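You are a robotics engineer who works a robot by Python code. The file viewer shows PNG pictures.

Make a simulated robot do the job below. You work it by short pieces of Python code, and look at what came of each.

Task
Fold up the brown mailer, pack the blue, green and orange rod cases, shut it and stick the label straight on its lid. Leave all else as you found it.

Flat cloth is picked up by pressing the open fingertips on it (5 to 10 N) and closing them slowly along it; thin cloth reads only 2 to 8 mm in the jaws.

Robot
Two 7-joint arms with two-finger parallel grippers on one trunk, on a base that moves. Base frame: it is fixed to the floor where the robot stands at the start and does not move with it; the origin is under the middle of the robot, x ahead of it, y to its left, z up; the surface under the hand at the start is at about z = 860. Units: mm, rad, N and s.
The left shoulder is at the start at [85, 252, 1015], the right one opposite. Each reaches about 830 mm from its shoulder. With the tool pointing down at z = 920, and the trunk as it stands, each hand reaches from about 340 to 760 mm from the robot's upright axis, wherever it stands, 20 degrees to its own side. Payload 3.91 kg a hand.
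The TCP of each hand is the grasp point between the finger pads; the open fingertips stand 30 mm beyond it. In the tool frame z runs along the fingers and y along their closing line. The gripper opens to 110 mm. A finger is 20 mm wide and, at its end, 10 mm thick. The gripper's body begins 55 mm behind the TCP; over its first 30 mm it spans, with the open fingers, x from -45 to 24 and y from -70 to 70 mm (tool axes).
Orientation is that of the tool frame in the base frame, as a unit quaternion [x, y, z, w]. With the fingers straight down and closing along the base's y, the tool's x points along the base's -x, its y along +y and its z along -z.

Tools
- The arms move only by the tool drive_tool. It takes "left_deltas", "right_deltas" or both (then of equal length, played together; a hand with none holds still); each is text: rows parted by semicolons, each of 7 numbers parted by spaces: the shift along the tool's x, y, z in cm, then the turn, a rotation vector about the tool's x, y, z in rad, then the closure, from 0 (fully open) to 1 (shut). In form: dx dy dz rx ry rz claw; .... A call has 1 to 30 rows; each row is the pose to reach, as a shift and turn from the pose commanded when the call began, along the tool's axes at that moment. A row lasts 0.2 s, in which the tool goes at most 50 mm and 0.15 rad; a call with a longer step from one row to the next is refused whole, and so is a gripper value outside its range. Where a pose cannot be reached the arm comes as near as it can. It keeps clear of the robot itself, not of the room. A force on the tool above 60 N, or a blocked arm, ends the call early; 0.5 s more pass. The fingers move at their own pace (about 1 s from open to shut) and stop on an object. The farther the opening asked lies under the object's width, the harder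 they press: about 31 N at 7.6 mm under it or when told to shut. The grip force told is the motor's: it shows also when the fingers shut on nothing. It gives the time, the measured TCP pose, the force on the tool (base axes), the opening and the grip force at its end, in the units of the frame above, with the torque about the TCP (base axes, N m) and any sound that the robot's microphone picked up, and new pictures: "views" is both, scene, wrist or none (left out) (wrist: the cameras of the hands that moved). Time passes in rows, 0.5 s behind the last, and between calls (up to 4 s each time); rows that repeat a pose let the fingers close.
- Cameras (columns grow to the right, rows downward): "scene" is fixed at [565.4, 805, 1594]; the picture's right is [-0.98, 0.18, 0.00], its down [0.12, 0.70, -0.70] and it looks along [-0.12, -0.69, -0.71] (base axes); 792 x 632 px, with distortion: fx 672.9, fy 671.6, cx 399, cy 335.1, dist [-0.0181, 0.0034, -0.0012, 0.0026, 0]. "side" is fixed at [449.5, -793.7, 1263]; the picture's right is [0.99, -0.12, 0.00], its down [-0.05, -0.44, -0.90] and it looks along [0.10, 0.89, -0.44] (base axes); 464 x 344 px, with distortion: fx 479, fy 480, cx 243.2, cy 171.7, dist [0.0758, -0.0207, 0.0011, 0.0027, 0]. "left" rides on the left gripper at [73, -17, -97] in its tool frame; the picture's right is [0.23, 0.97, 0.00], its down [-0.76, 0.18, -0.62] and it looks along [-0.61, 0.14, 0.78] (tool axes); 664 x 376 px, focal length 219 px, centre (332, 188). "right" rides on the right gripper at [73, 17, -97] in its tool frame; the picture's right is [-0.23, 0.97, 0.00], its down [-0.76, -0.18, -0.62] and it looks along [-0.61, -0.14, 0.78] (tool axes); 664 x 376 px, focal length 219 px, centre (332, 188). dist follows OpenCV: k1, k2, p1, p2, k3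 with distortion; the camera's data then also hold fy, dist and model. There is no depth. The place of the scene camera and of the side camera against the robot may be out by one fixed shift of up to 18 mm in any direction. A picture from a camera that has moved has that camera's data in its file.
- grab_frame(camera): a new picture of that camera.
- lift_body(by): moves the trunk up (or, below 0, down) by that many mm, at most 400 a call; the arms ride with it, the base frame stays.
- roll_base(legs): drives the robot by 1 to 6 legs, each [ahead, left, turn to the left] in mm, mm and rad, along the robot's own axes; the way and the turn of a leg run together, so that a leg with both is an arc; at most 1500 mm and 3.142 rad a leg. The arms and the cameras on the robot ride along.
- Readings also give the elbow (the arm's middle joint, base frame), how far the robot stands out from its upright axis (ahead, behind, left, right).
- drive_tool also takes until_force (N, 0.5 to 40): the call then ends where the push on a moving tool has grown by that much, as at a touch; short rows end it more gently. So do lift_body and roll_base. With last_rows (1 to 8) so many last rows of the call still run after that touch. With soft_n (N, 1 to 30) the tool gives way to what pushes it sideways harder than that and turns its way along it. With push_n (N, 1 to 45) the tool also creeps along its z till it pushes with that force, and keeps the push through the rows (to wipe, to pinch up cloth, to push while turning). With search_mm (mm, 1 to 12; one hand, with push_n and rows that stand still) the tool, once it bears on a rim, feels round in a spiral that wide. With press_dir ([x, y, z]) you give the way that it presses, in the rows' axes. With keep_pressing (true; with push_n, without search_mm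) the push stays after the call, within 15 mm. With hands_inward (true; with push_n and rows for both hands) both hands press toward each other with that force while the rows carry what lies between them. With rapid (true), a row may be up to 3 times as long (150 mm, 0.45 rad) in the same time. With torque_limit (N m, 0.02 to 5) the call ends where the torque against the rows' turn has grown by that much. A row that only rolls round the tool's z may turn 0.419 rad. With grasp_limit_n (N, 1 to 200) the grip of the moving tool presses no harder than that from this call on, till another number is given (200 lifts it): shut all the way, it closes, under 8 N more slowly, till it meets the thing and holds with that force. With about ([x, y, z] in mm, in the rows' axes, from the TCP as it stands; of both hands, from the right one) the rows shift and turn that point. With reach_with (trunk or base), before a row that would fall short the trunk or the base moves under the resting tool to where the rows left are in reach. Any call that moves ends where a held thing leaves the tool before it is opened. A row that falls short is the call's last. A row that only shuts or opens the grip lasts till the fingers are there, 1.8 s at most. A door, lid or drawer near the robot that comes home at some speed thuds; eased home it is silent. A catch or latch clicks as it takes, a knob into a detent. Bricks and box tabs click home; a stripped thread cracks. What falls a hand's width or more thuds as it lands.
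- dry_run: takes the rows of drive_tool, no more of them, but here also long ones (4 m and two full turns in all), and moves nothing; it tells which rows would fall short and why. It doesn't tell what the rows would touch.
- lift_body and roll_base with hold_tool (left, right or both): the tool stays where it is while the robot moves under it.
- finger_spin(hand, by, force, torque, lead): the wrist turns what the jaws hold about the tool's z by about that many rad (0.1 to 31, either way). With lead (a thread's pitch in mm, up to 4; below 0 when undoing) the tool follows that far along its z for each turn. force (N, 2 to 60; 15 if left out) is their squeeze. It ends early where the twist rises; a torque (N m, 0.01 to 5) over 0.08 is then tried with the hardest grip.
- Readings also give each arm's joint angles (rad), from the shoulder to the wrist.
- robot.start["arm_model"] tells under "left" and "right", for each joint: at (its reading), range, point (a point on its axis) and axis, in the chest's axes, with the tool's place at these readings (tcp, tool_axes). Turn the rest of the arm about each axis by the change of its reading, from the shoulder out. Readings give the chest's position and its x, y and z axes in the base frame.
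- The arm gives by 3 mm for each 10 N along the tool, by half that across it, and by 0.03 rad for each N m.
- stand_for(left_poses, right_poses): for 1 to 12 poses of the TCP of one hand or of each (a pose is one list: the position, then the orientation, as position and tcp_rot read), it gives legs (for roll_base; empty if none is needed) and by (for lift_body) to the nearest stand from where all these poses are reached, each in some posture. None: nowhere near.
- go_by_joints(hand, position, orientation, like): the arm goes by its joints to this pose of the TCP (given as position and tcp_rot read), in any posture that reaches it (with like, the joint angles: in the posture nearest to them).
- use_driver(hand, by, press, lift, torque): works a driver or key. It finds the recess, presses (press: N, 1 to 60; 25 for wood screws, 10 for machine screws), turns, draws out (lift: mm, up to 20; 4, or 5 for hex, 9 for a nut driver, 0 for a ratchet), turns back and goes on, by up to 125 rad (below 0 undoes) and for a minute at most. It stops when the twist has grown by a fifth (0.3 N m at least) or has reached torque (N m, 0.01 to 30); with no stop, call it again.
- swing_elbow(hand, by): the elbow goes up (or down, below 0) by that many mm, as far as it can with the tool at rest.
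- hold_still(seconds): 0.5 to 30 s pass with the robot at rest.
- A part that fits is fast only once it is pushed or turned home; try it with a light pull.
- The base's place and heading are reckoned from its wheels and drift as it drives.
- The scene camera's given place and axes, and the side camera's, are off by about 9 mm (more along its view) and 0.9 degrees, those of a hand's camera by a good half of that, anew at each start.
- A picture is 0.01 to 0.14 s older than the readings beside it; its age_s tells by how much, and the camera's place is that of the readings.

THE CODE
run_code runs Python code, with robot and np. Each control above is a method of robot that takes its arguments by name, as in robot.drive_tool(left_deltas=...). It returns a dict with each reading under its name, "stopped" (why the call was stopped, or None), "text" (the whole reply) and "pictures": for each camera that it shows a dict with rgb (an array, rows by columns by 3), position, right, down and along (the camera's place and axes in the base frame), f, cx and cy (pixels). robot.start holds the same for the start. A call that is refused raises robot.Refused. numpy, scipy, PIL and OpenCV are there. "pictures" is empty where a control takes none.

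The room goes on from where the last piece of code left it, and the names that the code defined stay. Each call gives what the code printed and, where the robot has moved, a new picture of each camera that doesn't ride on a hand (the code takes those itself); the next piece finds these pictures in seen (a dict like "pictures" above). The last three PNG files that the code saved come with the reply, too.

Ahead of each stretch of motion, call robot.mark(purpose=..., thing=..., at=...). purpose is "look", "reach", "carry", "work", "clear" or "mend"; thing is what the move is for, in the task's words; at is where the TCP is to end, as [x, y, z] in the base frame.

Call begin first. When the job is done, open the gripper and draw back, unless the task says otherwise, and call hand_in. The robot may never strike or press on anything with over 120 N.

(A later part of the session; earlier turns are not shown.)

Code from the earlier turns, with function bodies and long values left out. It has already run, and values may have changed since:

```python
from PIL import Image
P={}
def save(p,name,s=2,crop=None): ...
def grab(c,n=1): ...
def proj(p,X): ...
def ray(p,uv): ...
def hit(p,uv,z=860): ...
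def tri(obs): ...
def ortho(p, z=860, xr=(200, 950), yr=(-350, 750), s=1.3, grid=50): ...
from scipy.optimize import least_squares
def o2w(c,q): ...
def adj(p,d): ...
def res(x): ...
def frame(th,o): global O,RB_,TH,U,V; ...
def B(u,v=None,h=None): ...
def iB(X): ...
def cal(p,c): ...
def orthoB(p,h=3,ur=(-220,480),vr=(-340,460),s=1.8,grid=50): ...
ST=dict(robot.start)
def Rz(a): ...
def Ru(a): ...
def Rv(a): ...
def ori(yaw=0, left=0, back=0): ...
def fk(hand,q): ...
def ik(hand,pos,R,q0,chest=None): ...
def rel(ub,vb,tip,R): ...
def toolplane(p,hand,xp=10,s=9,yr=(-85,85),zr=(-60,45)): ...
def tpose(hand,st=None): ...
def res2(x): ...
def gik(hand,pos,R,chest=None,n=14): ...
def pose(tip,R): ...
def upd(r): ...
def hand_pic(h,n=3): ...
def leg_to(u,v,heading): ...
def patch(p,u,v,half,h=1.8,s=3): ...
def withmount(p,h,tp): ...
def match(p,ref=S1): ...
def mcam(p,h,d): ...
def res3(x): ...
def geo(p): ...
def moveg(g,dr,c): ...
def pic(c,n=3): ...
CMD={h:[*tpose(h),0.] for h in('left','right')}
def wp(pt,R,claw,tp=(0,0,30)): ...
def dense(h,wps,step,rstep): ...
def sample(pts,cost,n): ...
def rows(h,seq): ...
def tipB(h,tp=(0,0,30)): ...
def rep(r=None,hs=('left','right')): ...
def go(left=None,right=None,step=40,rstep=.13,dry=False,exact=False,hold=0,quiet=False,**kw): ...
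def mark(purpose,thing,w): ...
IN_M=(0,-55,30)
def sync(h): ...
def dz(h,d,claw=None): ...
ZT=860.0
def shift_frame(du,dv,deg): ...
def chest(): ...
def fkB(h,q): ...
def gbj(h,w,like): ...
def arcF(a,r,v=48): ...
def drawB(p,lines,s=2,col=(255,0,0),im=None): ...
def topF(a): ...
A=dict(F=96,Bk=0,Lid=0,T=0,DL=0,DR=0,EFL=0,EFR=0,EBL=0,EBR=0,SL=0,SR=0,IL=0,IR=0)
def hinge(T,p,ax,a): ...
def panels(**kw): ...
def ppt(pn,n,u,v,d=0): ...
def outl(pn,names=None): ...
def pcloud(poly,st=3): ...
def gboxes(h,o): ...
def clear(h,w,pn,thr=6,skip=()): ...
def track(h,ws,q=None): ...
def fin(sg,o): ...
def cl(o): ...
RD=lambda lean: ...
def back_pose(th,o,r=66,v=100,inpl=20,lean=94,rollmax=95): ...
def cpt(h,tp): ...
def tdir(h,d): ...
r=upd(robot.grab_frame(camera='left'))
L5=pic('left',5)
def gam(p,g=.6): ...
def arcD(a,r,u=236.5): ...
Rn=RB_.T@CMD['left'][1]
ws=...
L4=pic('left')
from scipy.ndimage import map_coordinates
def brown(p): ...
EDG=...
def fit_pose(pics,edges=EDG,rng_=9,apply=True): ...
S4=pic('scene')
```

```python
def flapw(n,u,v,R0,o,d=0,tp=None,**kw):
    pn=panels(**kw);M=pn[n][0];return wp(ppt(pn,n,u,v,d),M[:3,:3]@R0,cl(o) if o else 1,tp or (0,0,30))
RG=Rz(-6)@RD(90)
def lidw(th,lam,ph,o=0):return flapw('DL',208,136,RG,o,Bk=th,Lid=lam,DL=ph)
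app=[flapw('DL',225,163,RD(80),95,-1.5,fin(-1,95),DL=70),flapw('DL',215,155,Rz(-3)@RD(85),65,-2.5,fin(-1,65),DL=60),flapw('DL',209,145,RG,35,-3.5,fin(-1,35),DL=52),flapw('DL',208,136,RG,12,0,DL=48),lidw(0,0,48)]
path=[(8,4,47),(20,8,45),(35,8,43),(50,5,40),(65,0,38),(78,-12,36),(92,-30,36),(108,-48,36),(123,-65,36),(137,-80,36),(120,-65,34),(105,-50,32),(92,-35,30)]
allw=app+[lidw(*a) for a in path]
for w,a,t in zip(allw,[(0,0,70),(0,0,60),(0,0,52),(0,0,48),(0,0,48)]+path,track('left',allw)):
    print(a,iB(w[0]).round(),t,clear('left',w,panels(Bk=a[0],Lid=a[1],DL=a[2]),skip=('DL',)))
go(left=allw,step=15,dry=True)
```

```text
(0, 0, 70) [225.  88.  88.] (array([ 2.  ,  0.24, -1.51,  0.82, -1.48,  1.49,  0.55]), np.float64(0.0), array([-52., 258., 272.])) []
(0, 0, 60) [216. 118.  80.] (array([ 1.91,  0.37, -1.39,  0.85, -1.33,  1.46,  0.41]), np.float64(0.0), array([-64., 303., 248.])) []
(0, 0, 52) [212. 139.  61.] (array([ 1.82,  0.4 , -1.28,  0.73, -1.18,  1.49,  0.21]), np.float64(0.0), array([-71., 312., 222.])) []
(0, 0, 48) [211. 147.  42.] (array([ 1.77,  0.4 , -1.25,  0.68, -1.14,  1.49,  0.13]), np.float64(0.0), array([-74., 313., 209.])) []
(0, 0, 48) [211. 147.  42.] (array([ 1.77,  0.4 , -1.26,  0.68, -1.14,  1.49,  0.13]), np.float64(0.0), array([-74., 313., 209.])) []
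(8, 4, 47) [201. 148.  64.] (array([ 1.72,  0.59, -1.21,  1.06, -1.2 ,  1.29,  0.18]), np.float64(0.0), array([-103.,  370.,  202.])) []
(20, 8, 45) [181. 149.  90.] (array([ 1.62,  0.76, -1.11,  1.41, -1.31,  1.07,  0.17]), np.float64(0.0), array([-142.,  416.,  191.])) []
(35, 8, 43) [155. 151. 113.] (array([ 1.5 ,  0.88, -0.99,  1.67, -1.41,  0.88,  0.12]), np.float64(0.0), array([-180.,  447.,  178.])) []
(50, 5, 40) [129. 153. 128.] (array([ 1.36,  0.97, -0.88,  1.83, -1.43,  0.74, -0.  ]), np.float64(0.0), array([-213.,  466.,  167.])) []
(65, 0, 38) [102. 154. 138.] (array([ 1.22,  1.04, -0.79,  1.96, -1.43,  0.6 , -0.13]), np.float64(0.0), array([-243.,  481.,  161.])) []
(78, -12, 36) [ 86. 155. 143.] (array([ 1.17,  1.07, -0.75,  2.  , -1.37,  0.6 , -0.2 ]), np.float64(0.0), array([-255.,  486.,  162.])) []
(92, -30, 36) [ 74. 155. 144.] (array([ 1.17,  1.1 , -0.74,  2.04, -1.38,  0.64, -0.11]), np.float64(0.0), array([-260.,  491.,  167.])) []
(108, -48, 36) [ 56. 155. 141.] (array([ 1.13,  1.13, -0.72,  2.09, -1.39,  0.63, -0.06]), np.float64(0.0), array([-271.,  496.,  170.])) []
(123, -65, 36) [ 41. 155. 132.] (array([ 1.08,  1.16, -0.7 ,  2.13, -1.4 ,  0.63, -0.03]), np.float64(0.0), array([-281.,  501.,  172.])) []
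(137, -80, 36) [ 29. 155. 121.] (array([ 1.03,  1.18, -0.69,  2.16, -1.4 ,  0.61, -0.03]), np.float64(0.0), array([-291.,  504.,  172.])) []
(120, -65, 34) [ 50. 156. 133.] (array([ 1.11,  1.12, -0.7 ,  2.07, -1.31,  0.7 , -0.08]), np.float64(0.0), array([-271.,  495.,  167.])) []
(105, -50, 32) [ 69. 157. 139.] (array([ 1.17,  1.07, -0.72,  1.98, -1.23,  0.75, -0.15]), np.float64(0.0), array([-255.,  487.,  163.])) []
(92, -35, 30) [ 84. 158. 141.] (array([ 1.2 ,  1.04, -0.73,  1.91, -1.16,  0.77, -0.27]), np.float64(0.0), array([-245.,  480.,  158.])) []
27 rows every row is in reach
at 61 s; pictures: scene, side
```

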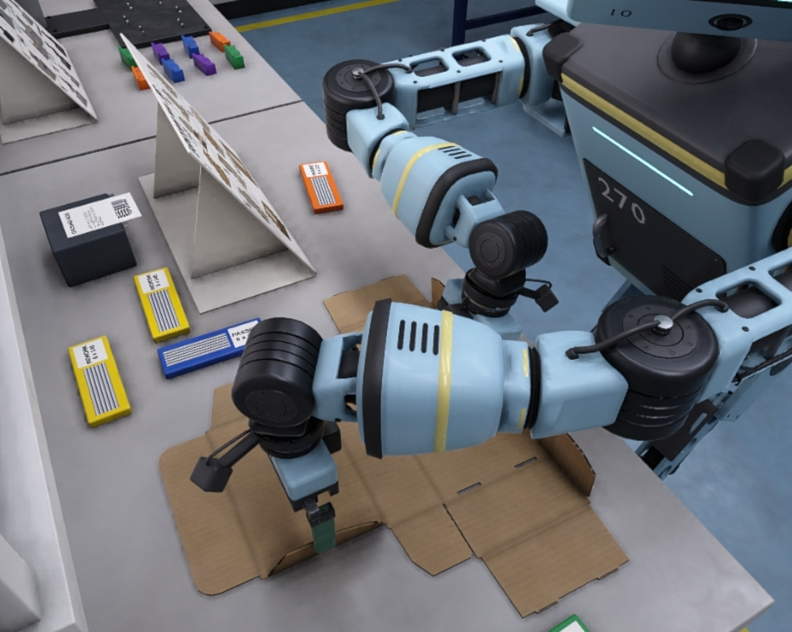

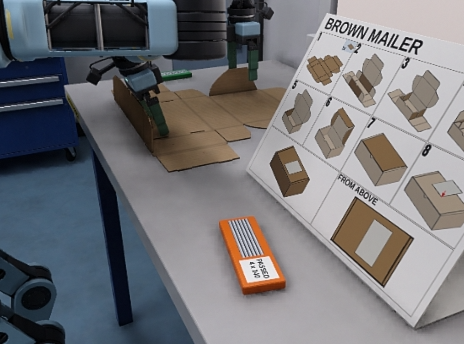

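```python
CMD['left'][0]=CMD['left'][0]+RB_@np.array([-.5,-3.8,0])
mark('reach','brown mailer (lid flap as handle)',app[3])
go(left=app[:4],step=12,rstep=.1,hold=1)
L4=pic('left');Image.fromarray(drawB(gam(L4,.8),outl(panels(DL=48),['DL','Lid','Bk','EBL']))).save('l.png')
```

```text
> left joints allow a turn about the tool's z of: [3.142, -2.967]
left tip [206.5 127.4  20.8] F [-0.1 -0.4  1.4] T [ 0.03  0.02 -0.02] open 11.8 0.1 err [-1.4  0.1  0.3] 0.5 q [ 1.76  0.41 -1.23  0.69 -1.16  1.49  0.13] elb [-72. 316. 204.]
at 63 s; pictures: scene, side, l.png
```

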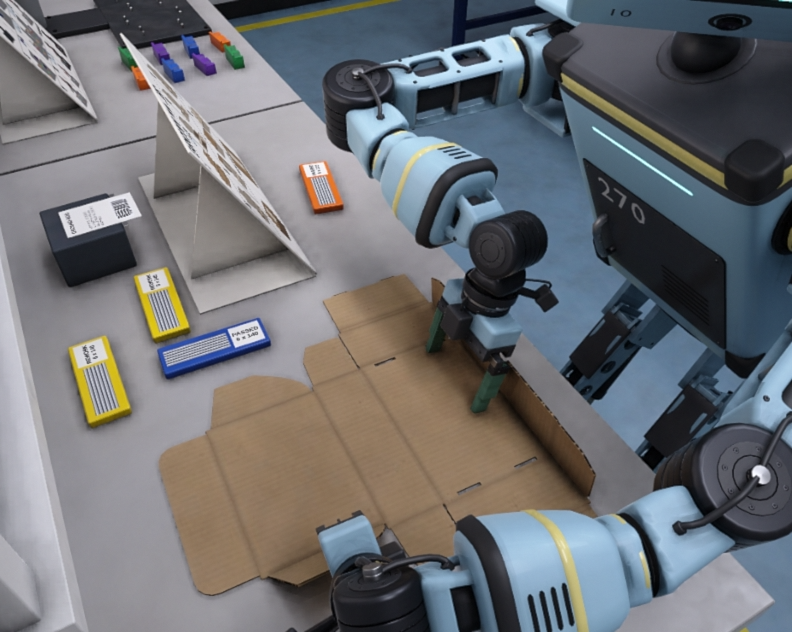

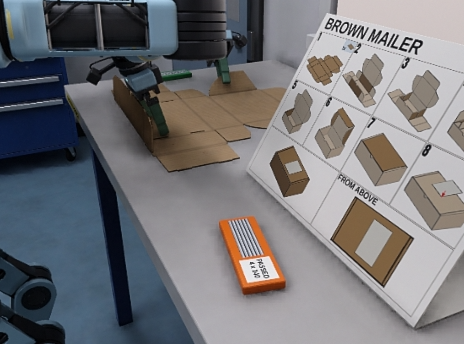

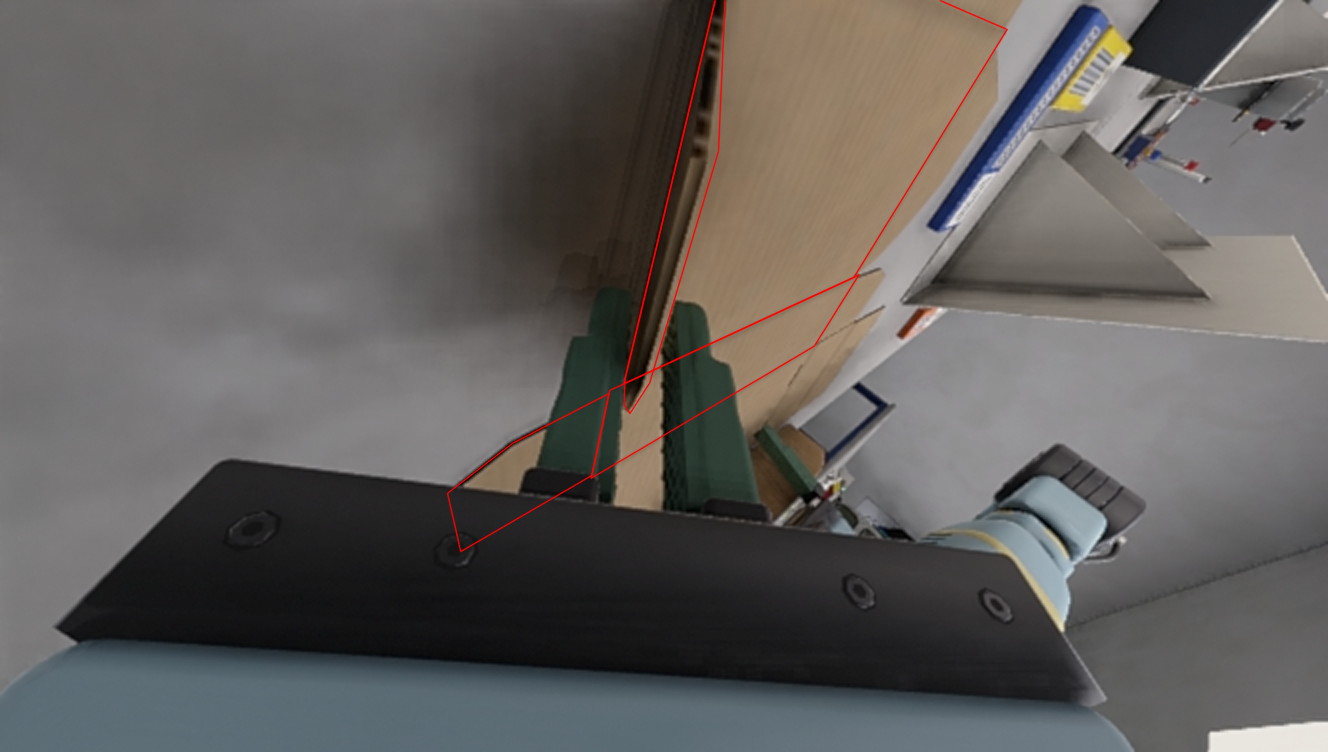

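```python
mark('work','brown mailer (back wall up)',lidw(*path[4]))
go(left=[app[4]],exact=True)
go(left=[lidw(*a) for a in path[:5]],step=16,rstep=.09)
rep(None,('right',))
def show(names=None,cams=('left','scene'),extra=(),**kw):
    for c in cams:
        p=pic(c);im=drawB(gam(p,.85),outl(panels(**kw),names)+list(extra),s=2 if c!='side' else 3)
        if c=='scene':im=im[300:,200:1400]
        if c=='side':im=im[:650,:1100]
        Image.fromarray(im).save(c+'.png');P[c]=p
show(['DL','Lid','Bk','EBL','EBR','T','floor'],Bk=65,Lid=0,DL=38)
```

```text
> left joints allow a turn about the tool's z of: [3.142, -2.967]
left tip [206.6 127.5  21. ] F [ 0.  -0.9  0.6] T [ 0.03 -0.02  0.03] open 2.5 31.5 err [-1.4  0.3  0.5] 0.5 q [ 1.76  0.41 -1.23  0.69 -1.16  1.49  0.13] elb [-76. 316. 205.]
  > left joints allow a turn about the tool's z of: [2.793, -5.061]
left tip [116.8 132.6 126. ] F [ 1.9 -2.  -3.4] T [ 0.08 -0.06  0.08] open 2.5 31.3 err [-0.5  2.2 -1.7] 0.5 q [ 1.33  1.1  -0.96  1.96 -1.34  0.51 -0.19] elb [-240.  493.  182.]
right tip [-30.5 -40.2   6.9] F [-2.8 -3.  33.8] T [-0.35  0.12 -0.11] open 110.1 0.1 err [ 0.9  0.4 16.9] 0.3 q [ 2.    0.23 -1.74  2.04 -1.94  1.5  -1.29] elb [ -37. -339.  261.]
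at 67 s; pictures: scene, side, left.png, scene.png
```

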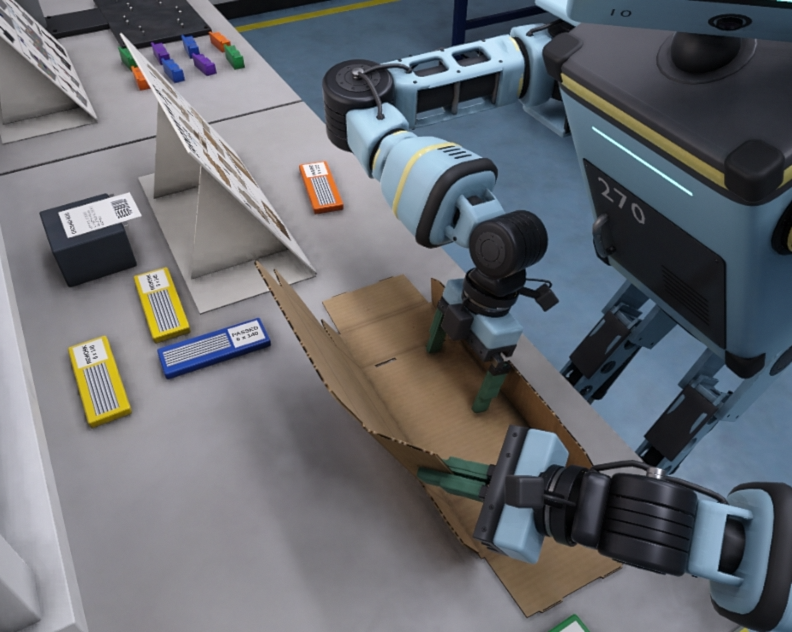

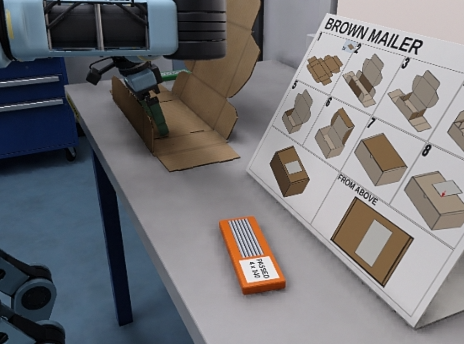

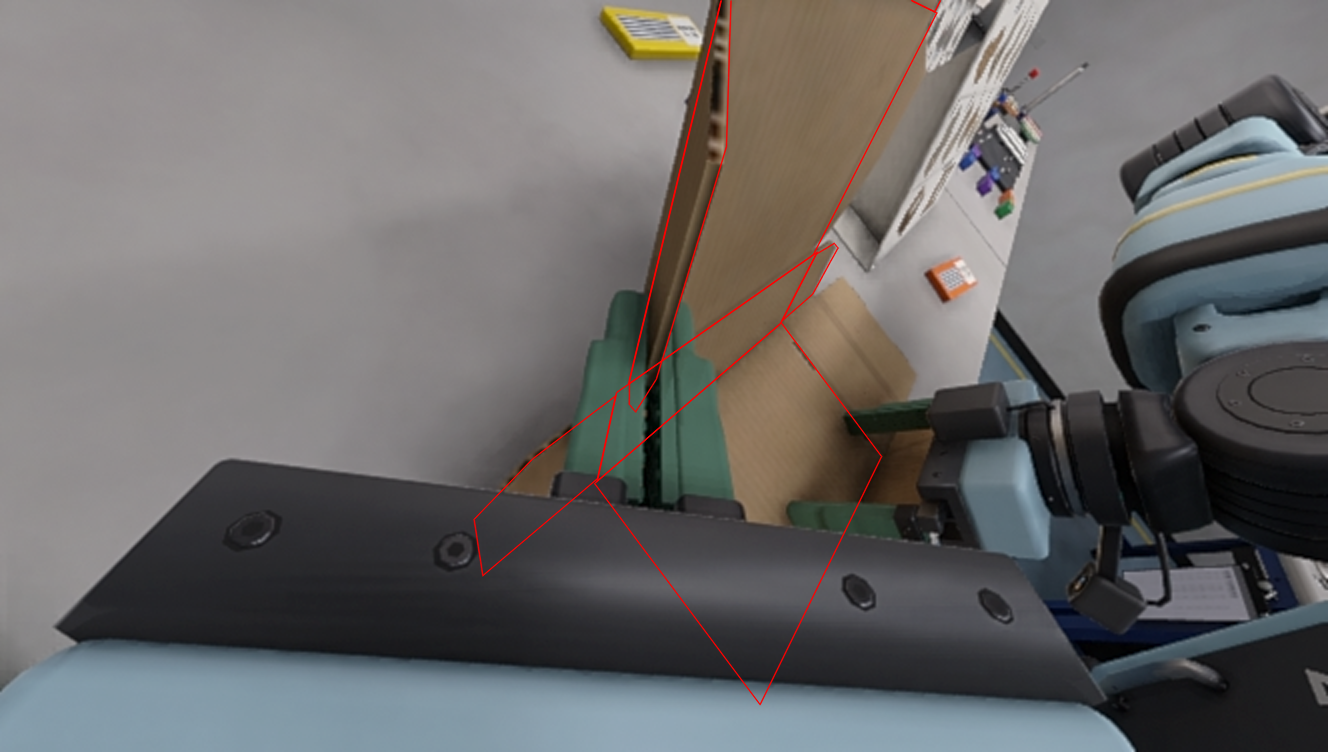

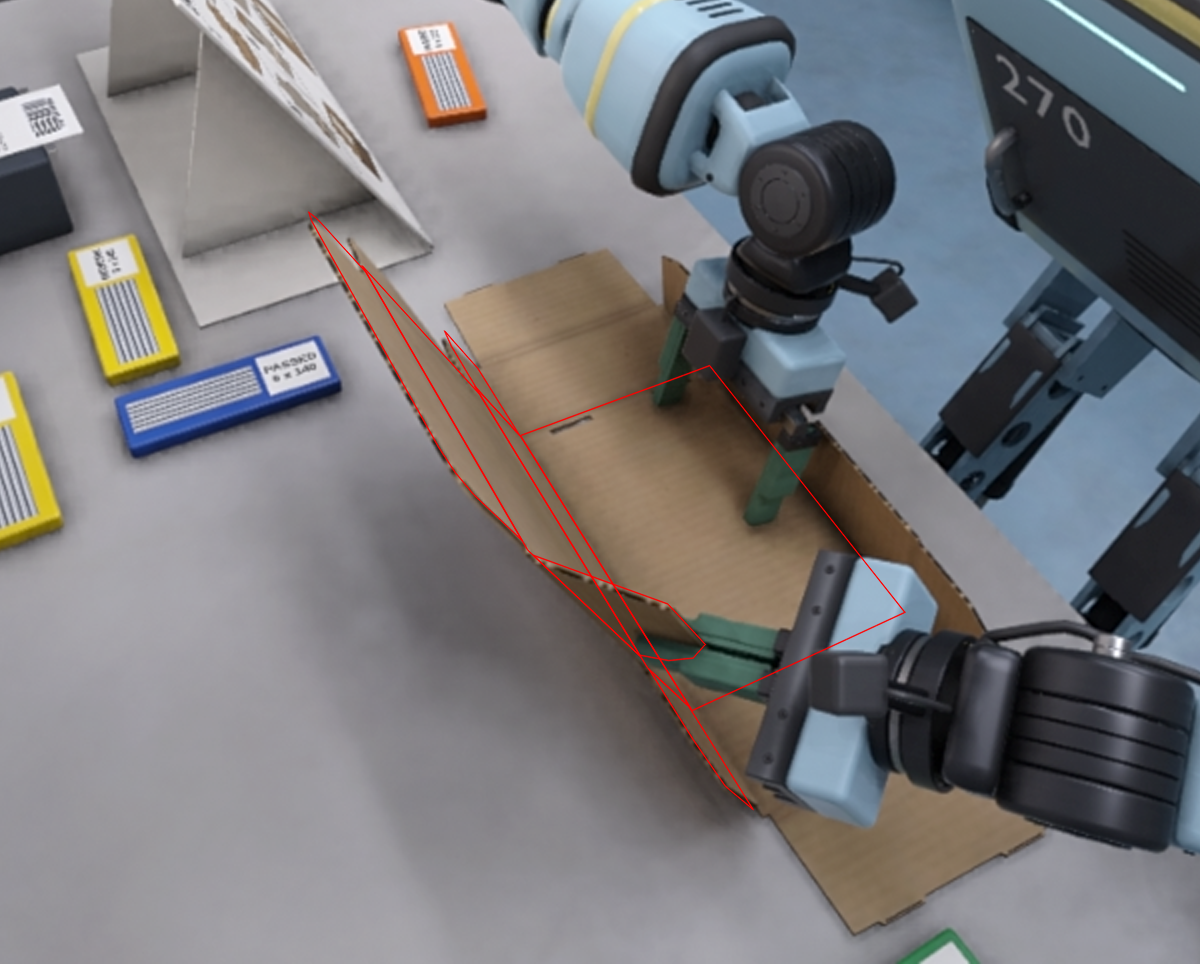

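```python
mark('work','brown mailer (back wall up)',lidw(*path[9]))
go(left=[lidw(*a) for a in path[5:8]],step=9,rstep=.09,hold=1)
rep(None,('right',))
NB=['DL','Lid','Bk','EBL','EBR','T','floor']
show(NB,Bk=108,Lid=-48,DL=36)
```

```text
> left joints allow a turn about the tool's z of: [2.967, -4.712]
left tip [ 72.5 134.9 132.5] F [ 7.2  2.2 -0.3] T [ 0.15 -0.79  0.44] open 2.4 30.8 err [2.  3.7 2.7] 2.2 q [ 1.3   1.21 -0.94  2.1  -1.32  0.49 -0.11] elb [-270.  511.  200.]
right tip [-32.  -39.2   5.8] F [-4.8 -4.9 35.1] T [-0.19  0.17  0.2 ] open 110.1 0.0 err [-0.7  1.2 15.7] 0.6 q [ 2.    0.23 -1.74  2.04 -1.94  1.5  -1.3 ] elb [ -37. -339.  261.]
at 69 s; pictures: scene, side, left.png, scene.png
```

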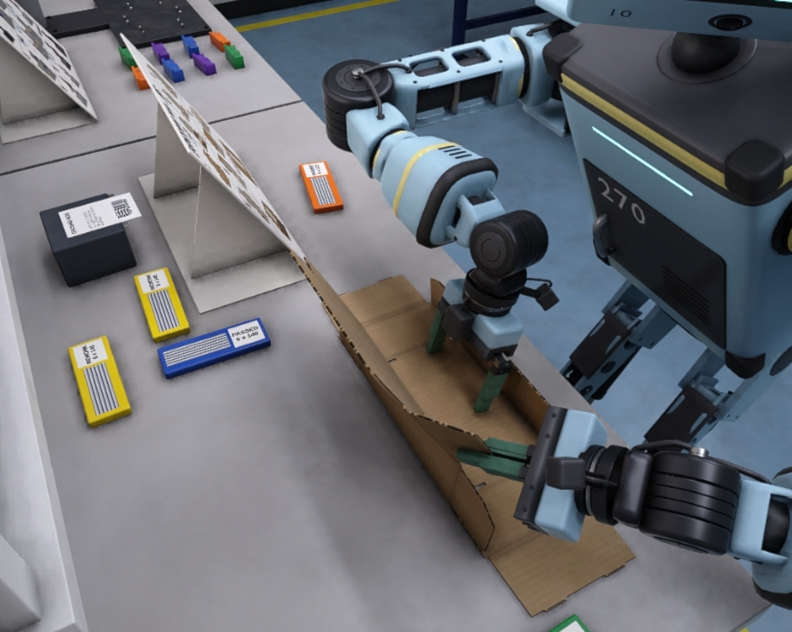

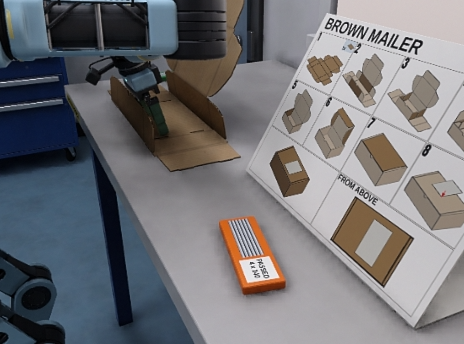

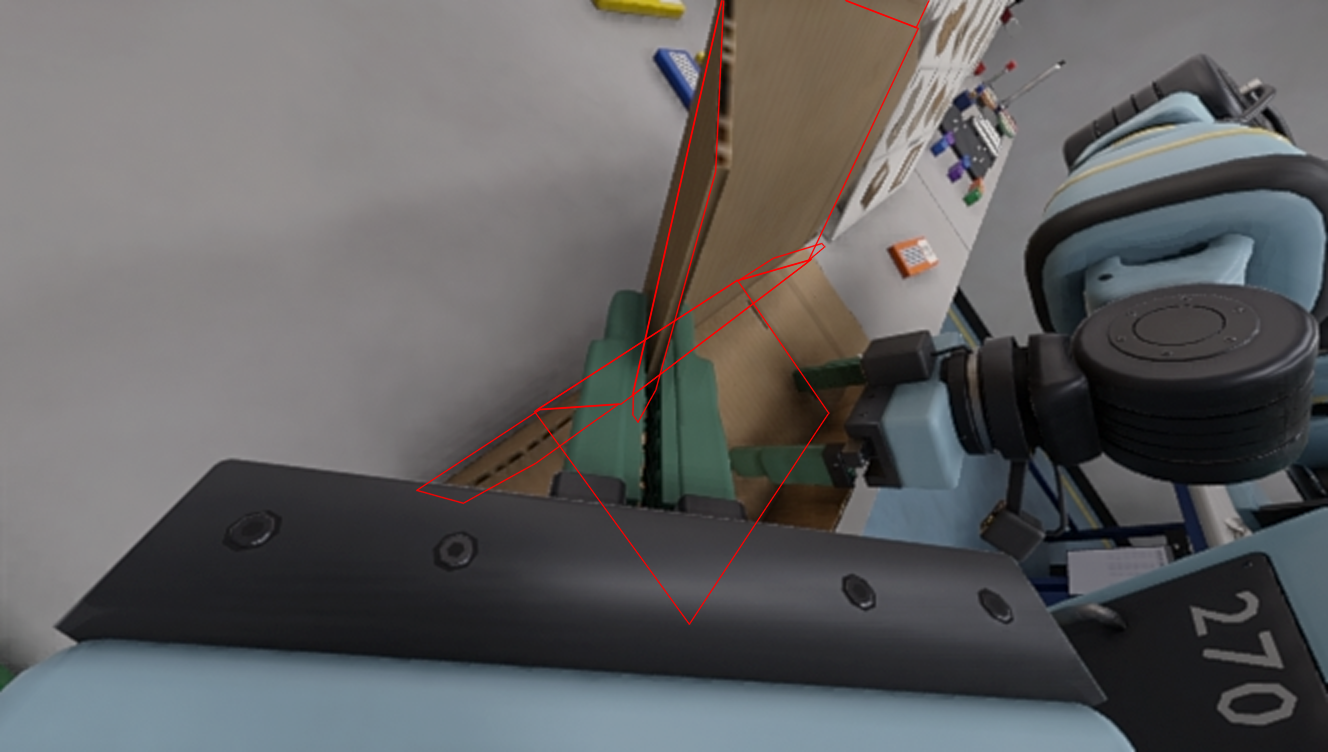

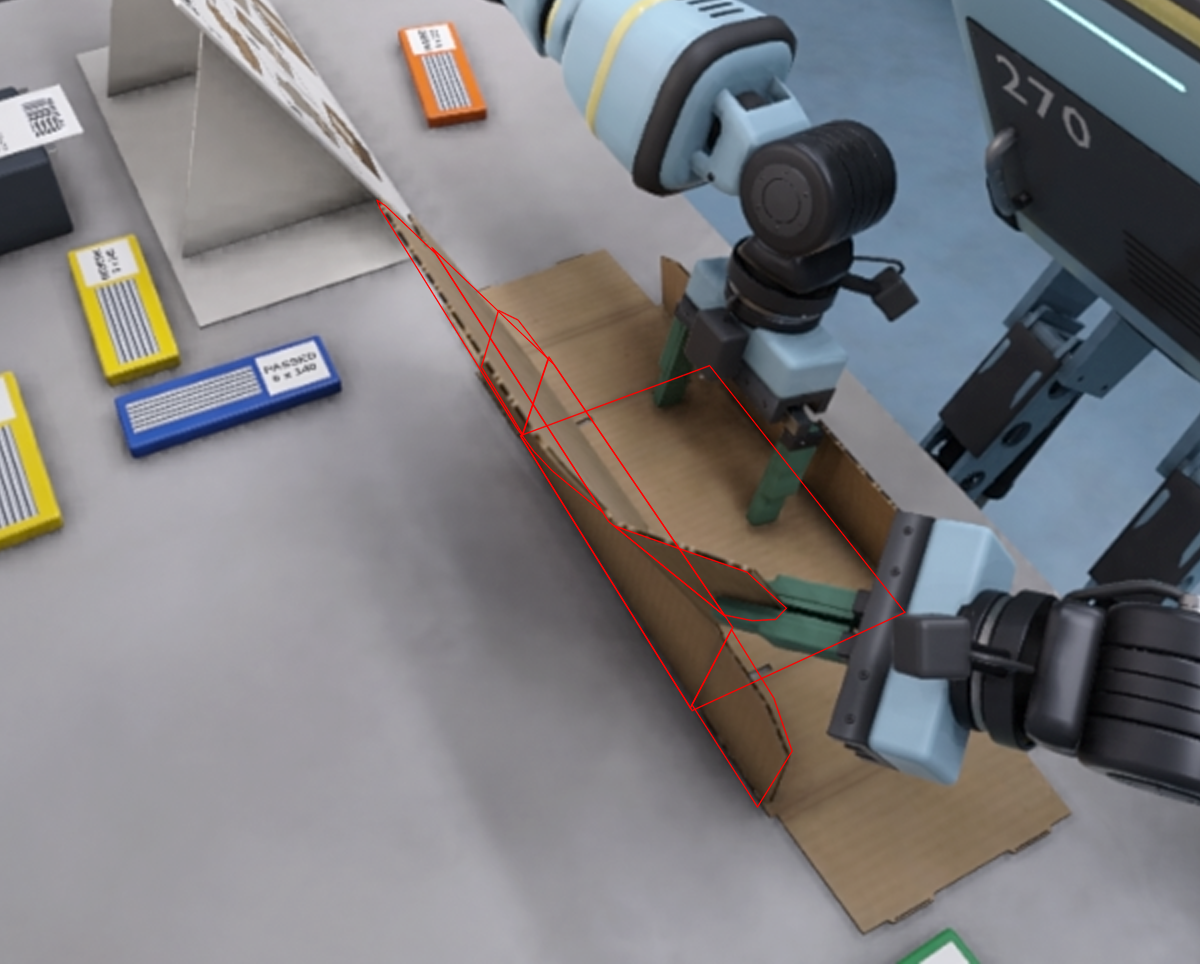

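```python
def hingeM(h,pt,ax):
    F=RB_.T@np.array(ST[h+'_force']);T=RB_.T@np.array(ST[h+'_ft_torque']);r=(iB(tpose(h)[0])-np.array(pt))/1000
    return round(float((T+np.cross(r,F))@np.array(ax)),3)
go(left=[lidw(*a) for a in((116,-57,36),(126,-68,36),(135,-78,36))],step=8,rstep=.09,hold=2)
rep(None,('right',));print(hingeM('left',(76,0,1),(0,1,0)),hingeM('left',(28,0,56),(0,1,0)))
show(NB,('left','scene','side'),Bk=135,Lid=-78,DL=36)
```

```text
> left joints allow a turn about the tool's z of: [2.967, -4.538]
left tip [ 43.9 134.7 117.6] F [1.9 5.5 9.2] T [ 0.15 -0.28 -0.08] open 2.3 30.6 err [-0.1  3.8  6.7] 1.2 q [ 1.25  1.26 -0.94  2.16 -1.27  0.49 -0.11] elb [-287.  511.  203.]
right tip [-32.  -39.2   5.8] F [-2.9 -4.1 34.4] T [-0.23  0.2   0.25] open 110.1 0.0 err [-0.8  1.1 15.7] 0.6 q [ 2.    0.23 -1.74  2.04 -1.94  1.5  -1.3 ] elb [ -37. -339.  261.]
0.381 -0.166
at 70 s; pictures: scene, side, left.png, scene.png, side.png
```

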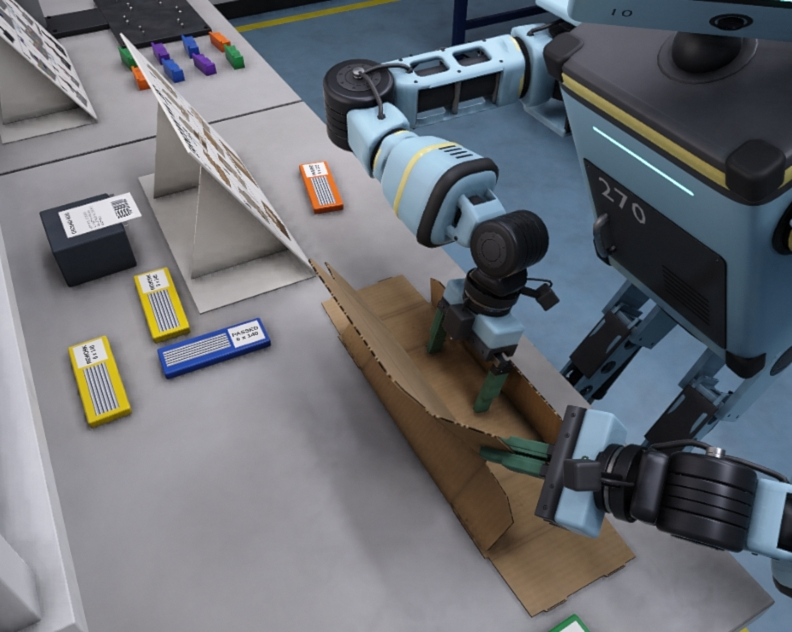

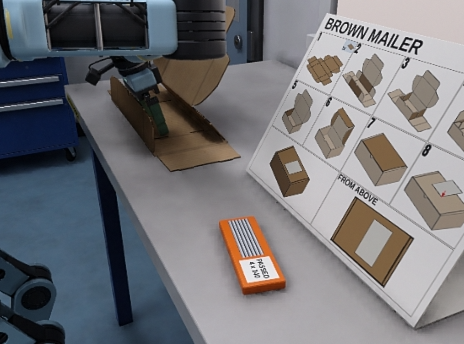

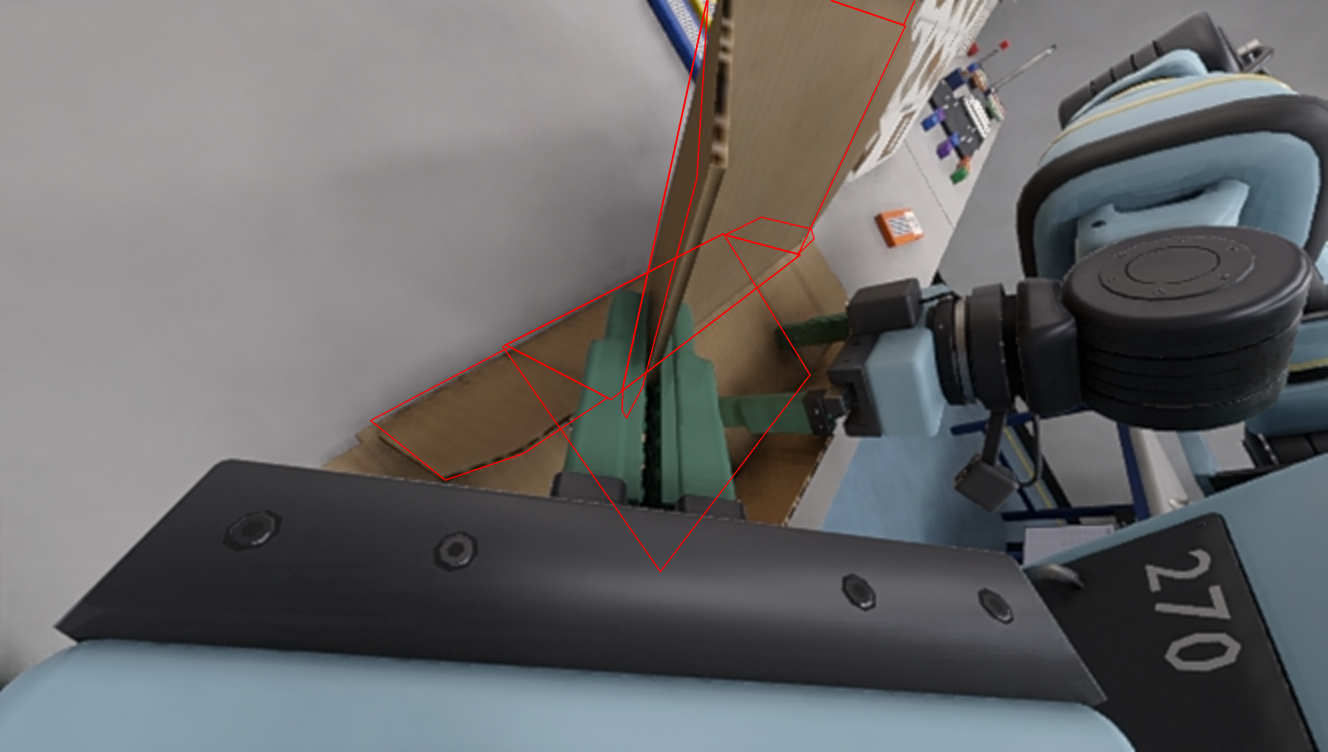

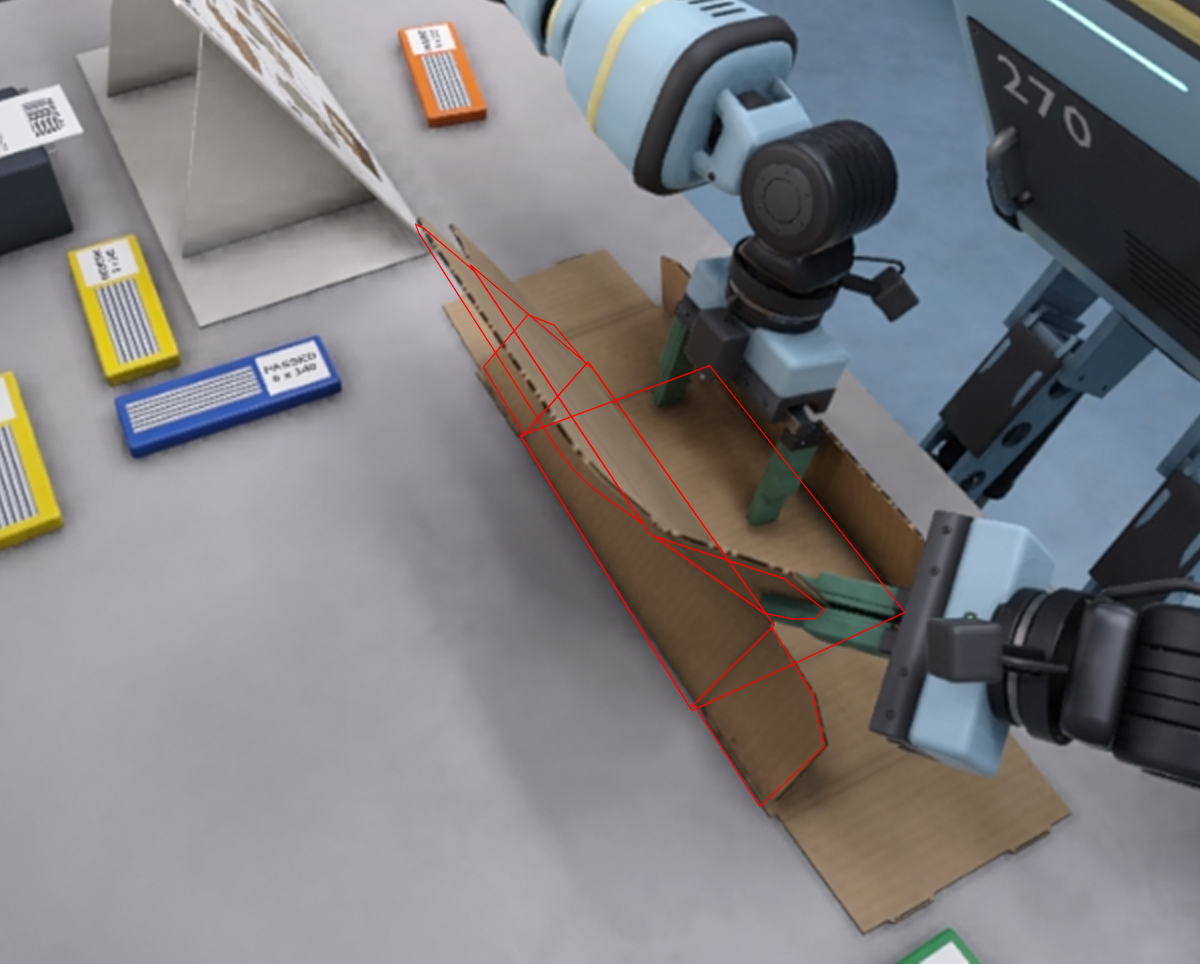

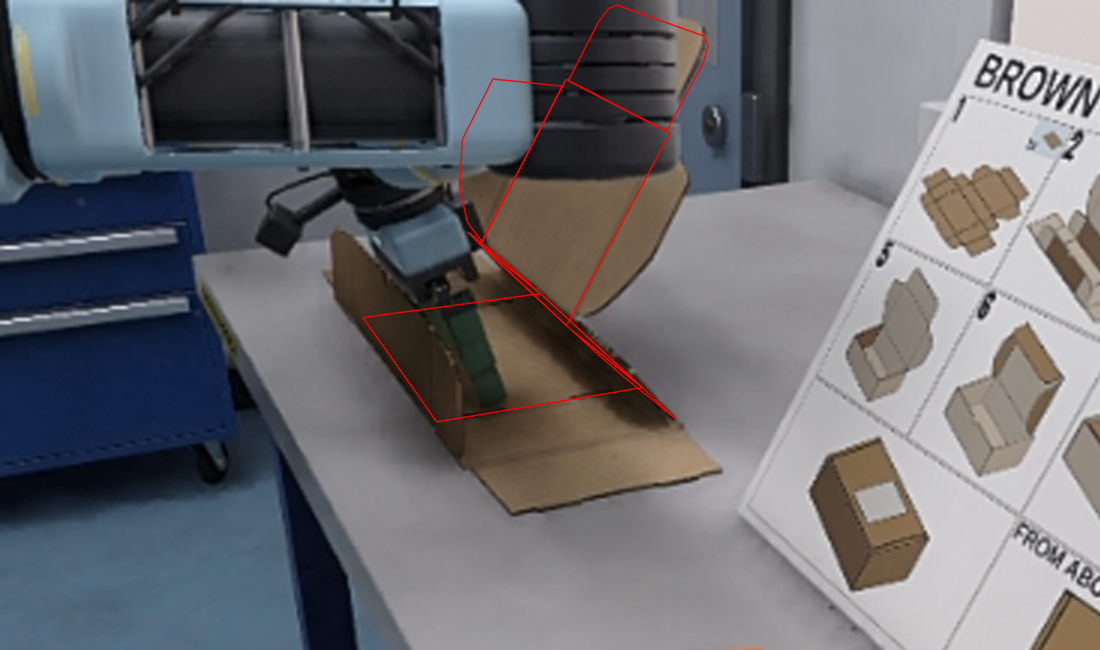

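```python
go(left=[lidw(*a) for a in((140,-83,36),(146,-88,36))],step=6,rstep=.09,hold=1)
print(hingeM('left',(75,0,1),(0,1,0)),hingeM('left',(22,0,50),(0,1,0)))
D5=pic('side');Image.fromarray(drawB(D5,sum([outl(panels(Bk=a),['EBR']) for a in(130,140)],[]),s=6)[450:950,800:1500]).save('a.png')
ws=[lidw(*a) for a in((130,-74,35),(115,-60,34),(102,-47,32),(91,-36,31))]
mark('work','brown mailer (back wall up)',ws[-1])
go(left=ws,step=14,rstep=.09,hold=2)
print(hingeM('left',(75,0,1),(0,1,0)),hingeM('left',(74,0,74),(0,1,0)))
show(NB,('left','side'),Bk=91,Lid=-36,DL=31)
```

```text
> left joints allow a turn about the tool's z of: [2.967, -4.712]
left tip [ 33.  134.3 108.1] F [-0.   9.8 14.7] T [ 0.22 -0.11 -0.18] open 2.2 31.6 err [-1.   3.3  7.7] 1.2 q [ 1.21  1.29 -0.95  2.2  -1.29  0.44 -0.13] elb [-296.  517.  208.]
0.697 -0.08
  > left joints allow a turn about the tool's z of: [2.793, -4.538]
left tip [ 95.3 135.5 128.6] F [-0.7  3.7 -2.6] T [ 0.34  0.12 -0.07] open 2.2 30.9 err [-2.2  3.3 -1.4] 0.2 q [ 1.36  1.1  -0.93  1.91 -1.08  0.71 -0.27] elb [-242.  490.  185.]
0.049 0.101
at 73 s; pictures: scene, side, a.png, left.png, side.png
```

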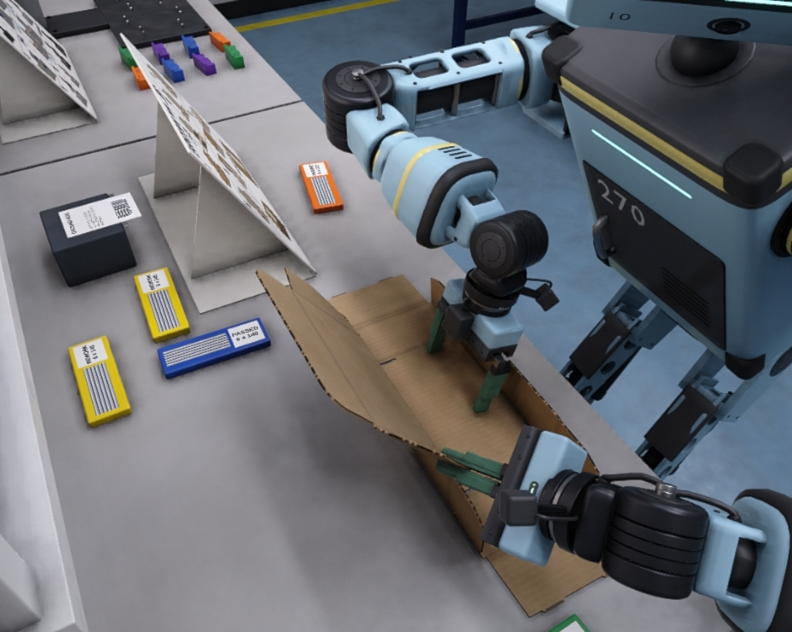

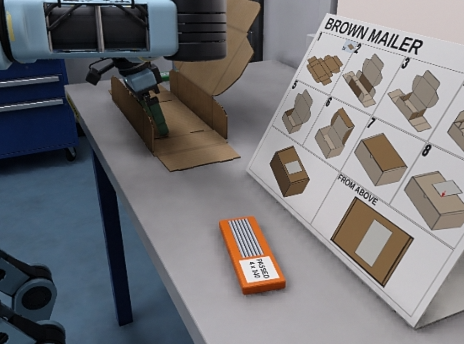

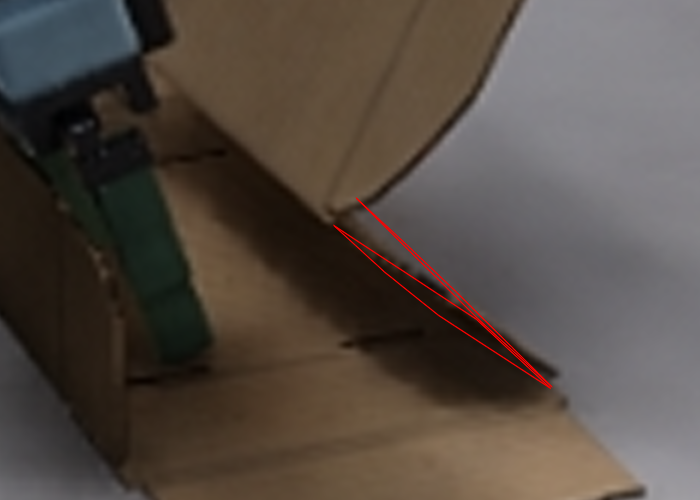

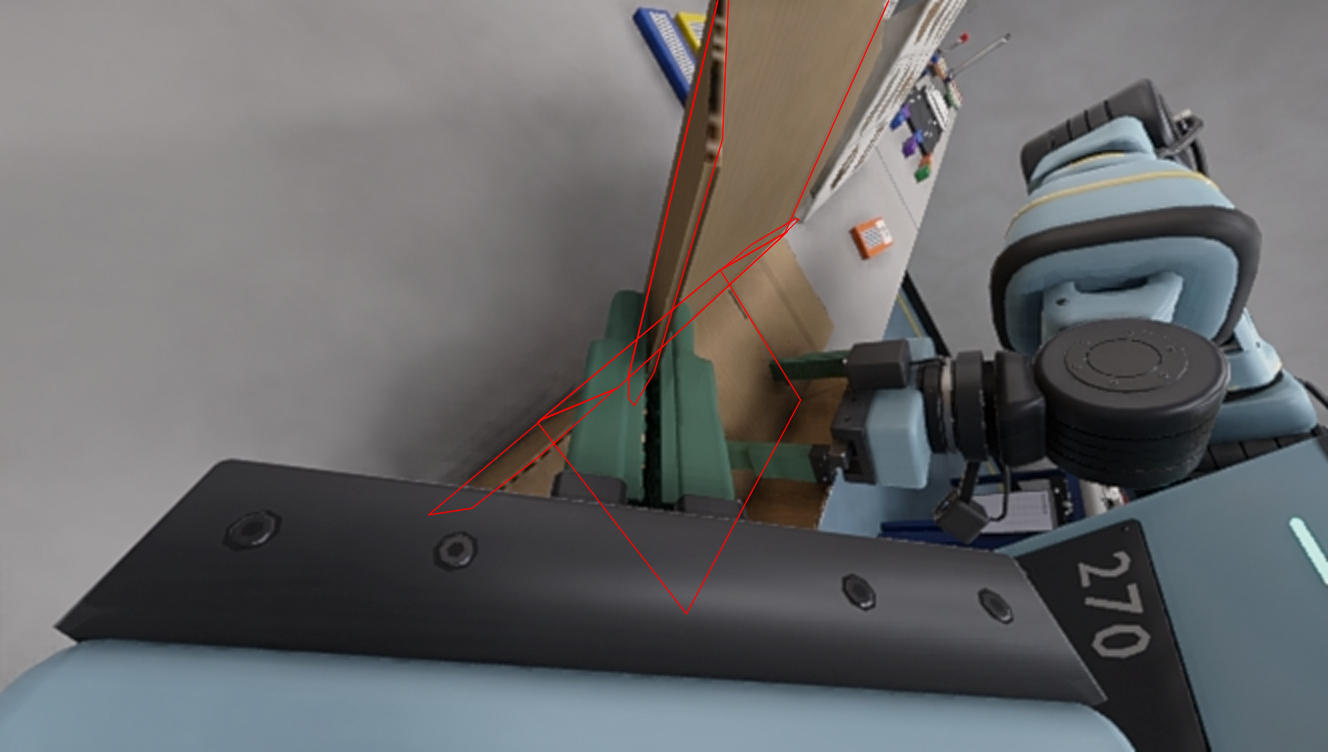

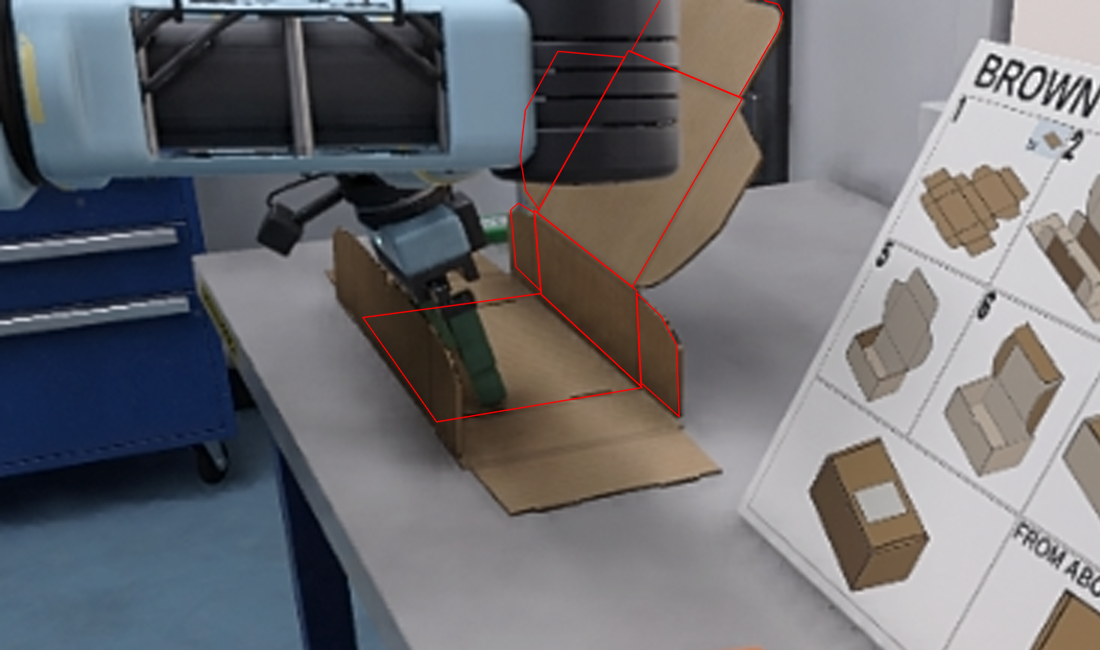

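```python
w1=lidw(89,-41,30,25);w1=(w1[0],w1[1],cl(30))
w2=(w1[0]-55*w1[1][:,2]+RB_@np.array([0,0,10]),w1[1],cl(30))
mark('clear','brown mailer (lid flap)',w2)
go(left=[w1,w2],step=15)
fit_pose([pic('scene')],EDG[:6])
NB=['DL','DR','Lid','Bk','EBL','EBR','T','floor','F','EFL','EFR','IL','IR']
show(NB,('left','scene','side'),Bk=86,Lid=-45,DL=30)
```

```text
> left joints allow a turn about the tool's z of: [2.967, -3.491]
left tip [ 89.5 180.1 157.5] F [-0.8  0.2  1. ] T [0.01 0.03 0.  ] open 30.3 0.1 err [-1.1  0.4 -1.9] 0.7 q [ 1.39  1.16 -0.86  1.83 -0.92  0.89 -0.26] elb [-252.  500.  201.]
n 52 du,dv,deg,grow [-1.4  1.9] 0.99 -0.2 med 0.23
at 75 s; pictures: scene, side, left.png, scene.png, side.png
```

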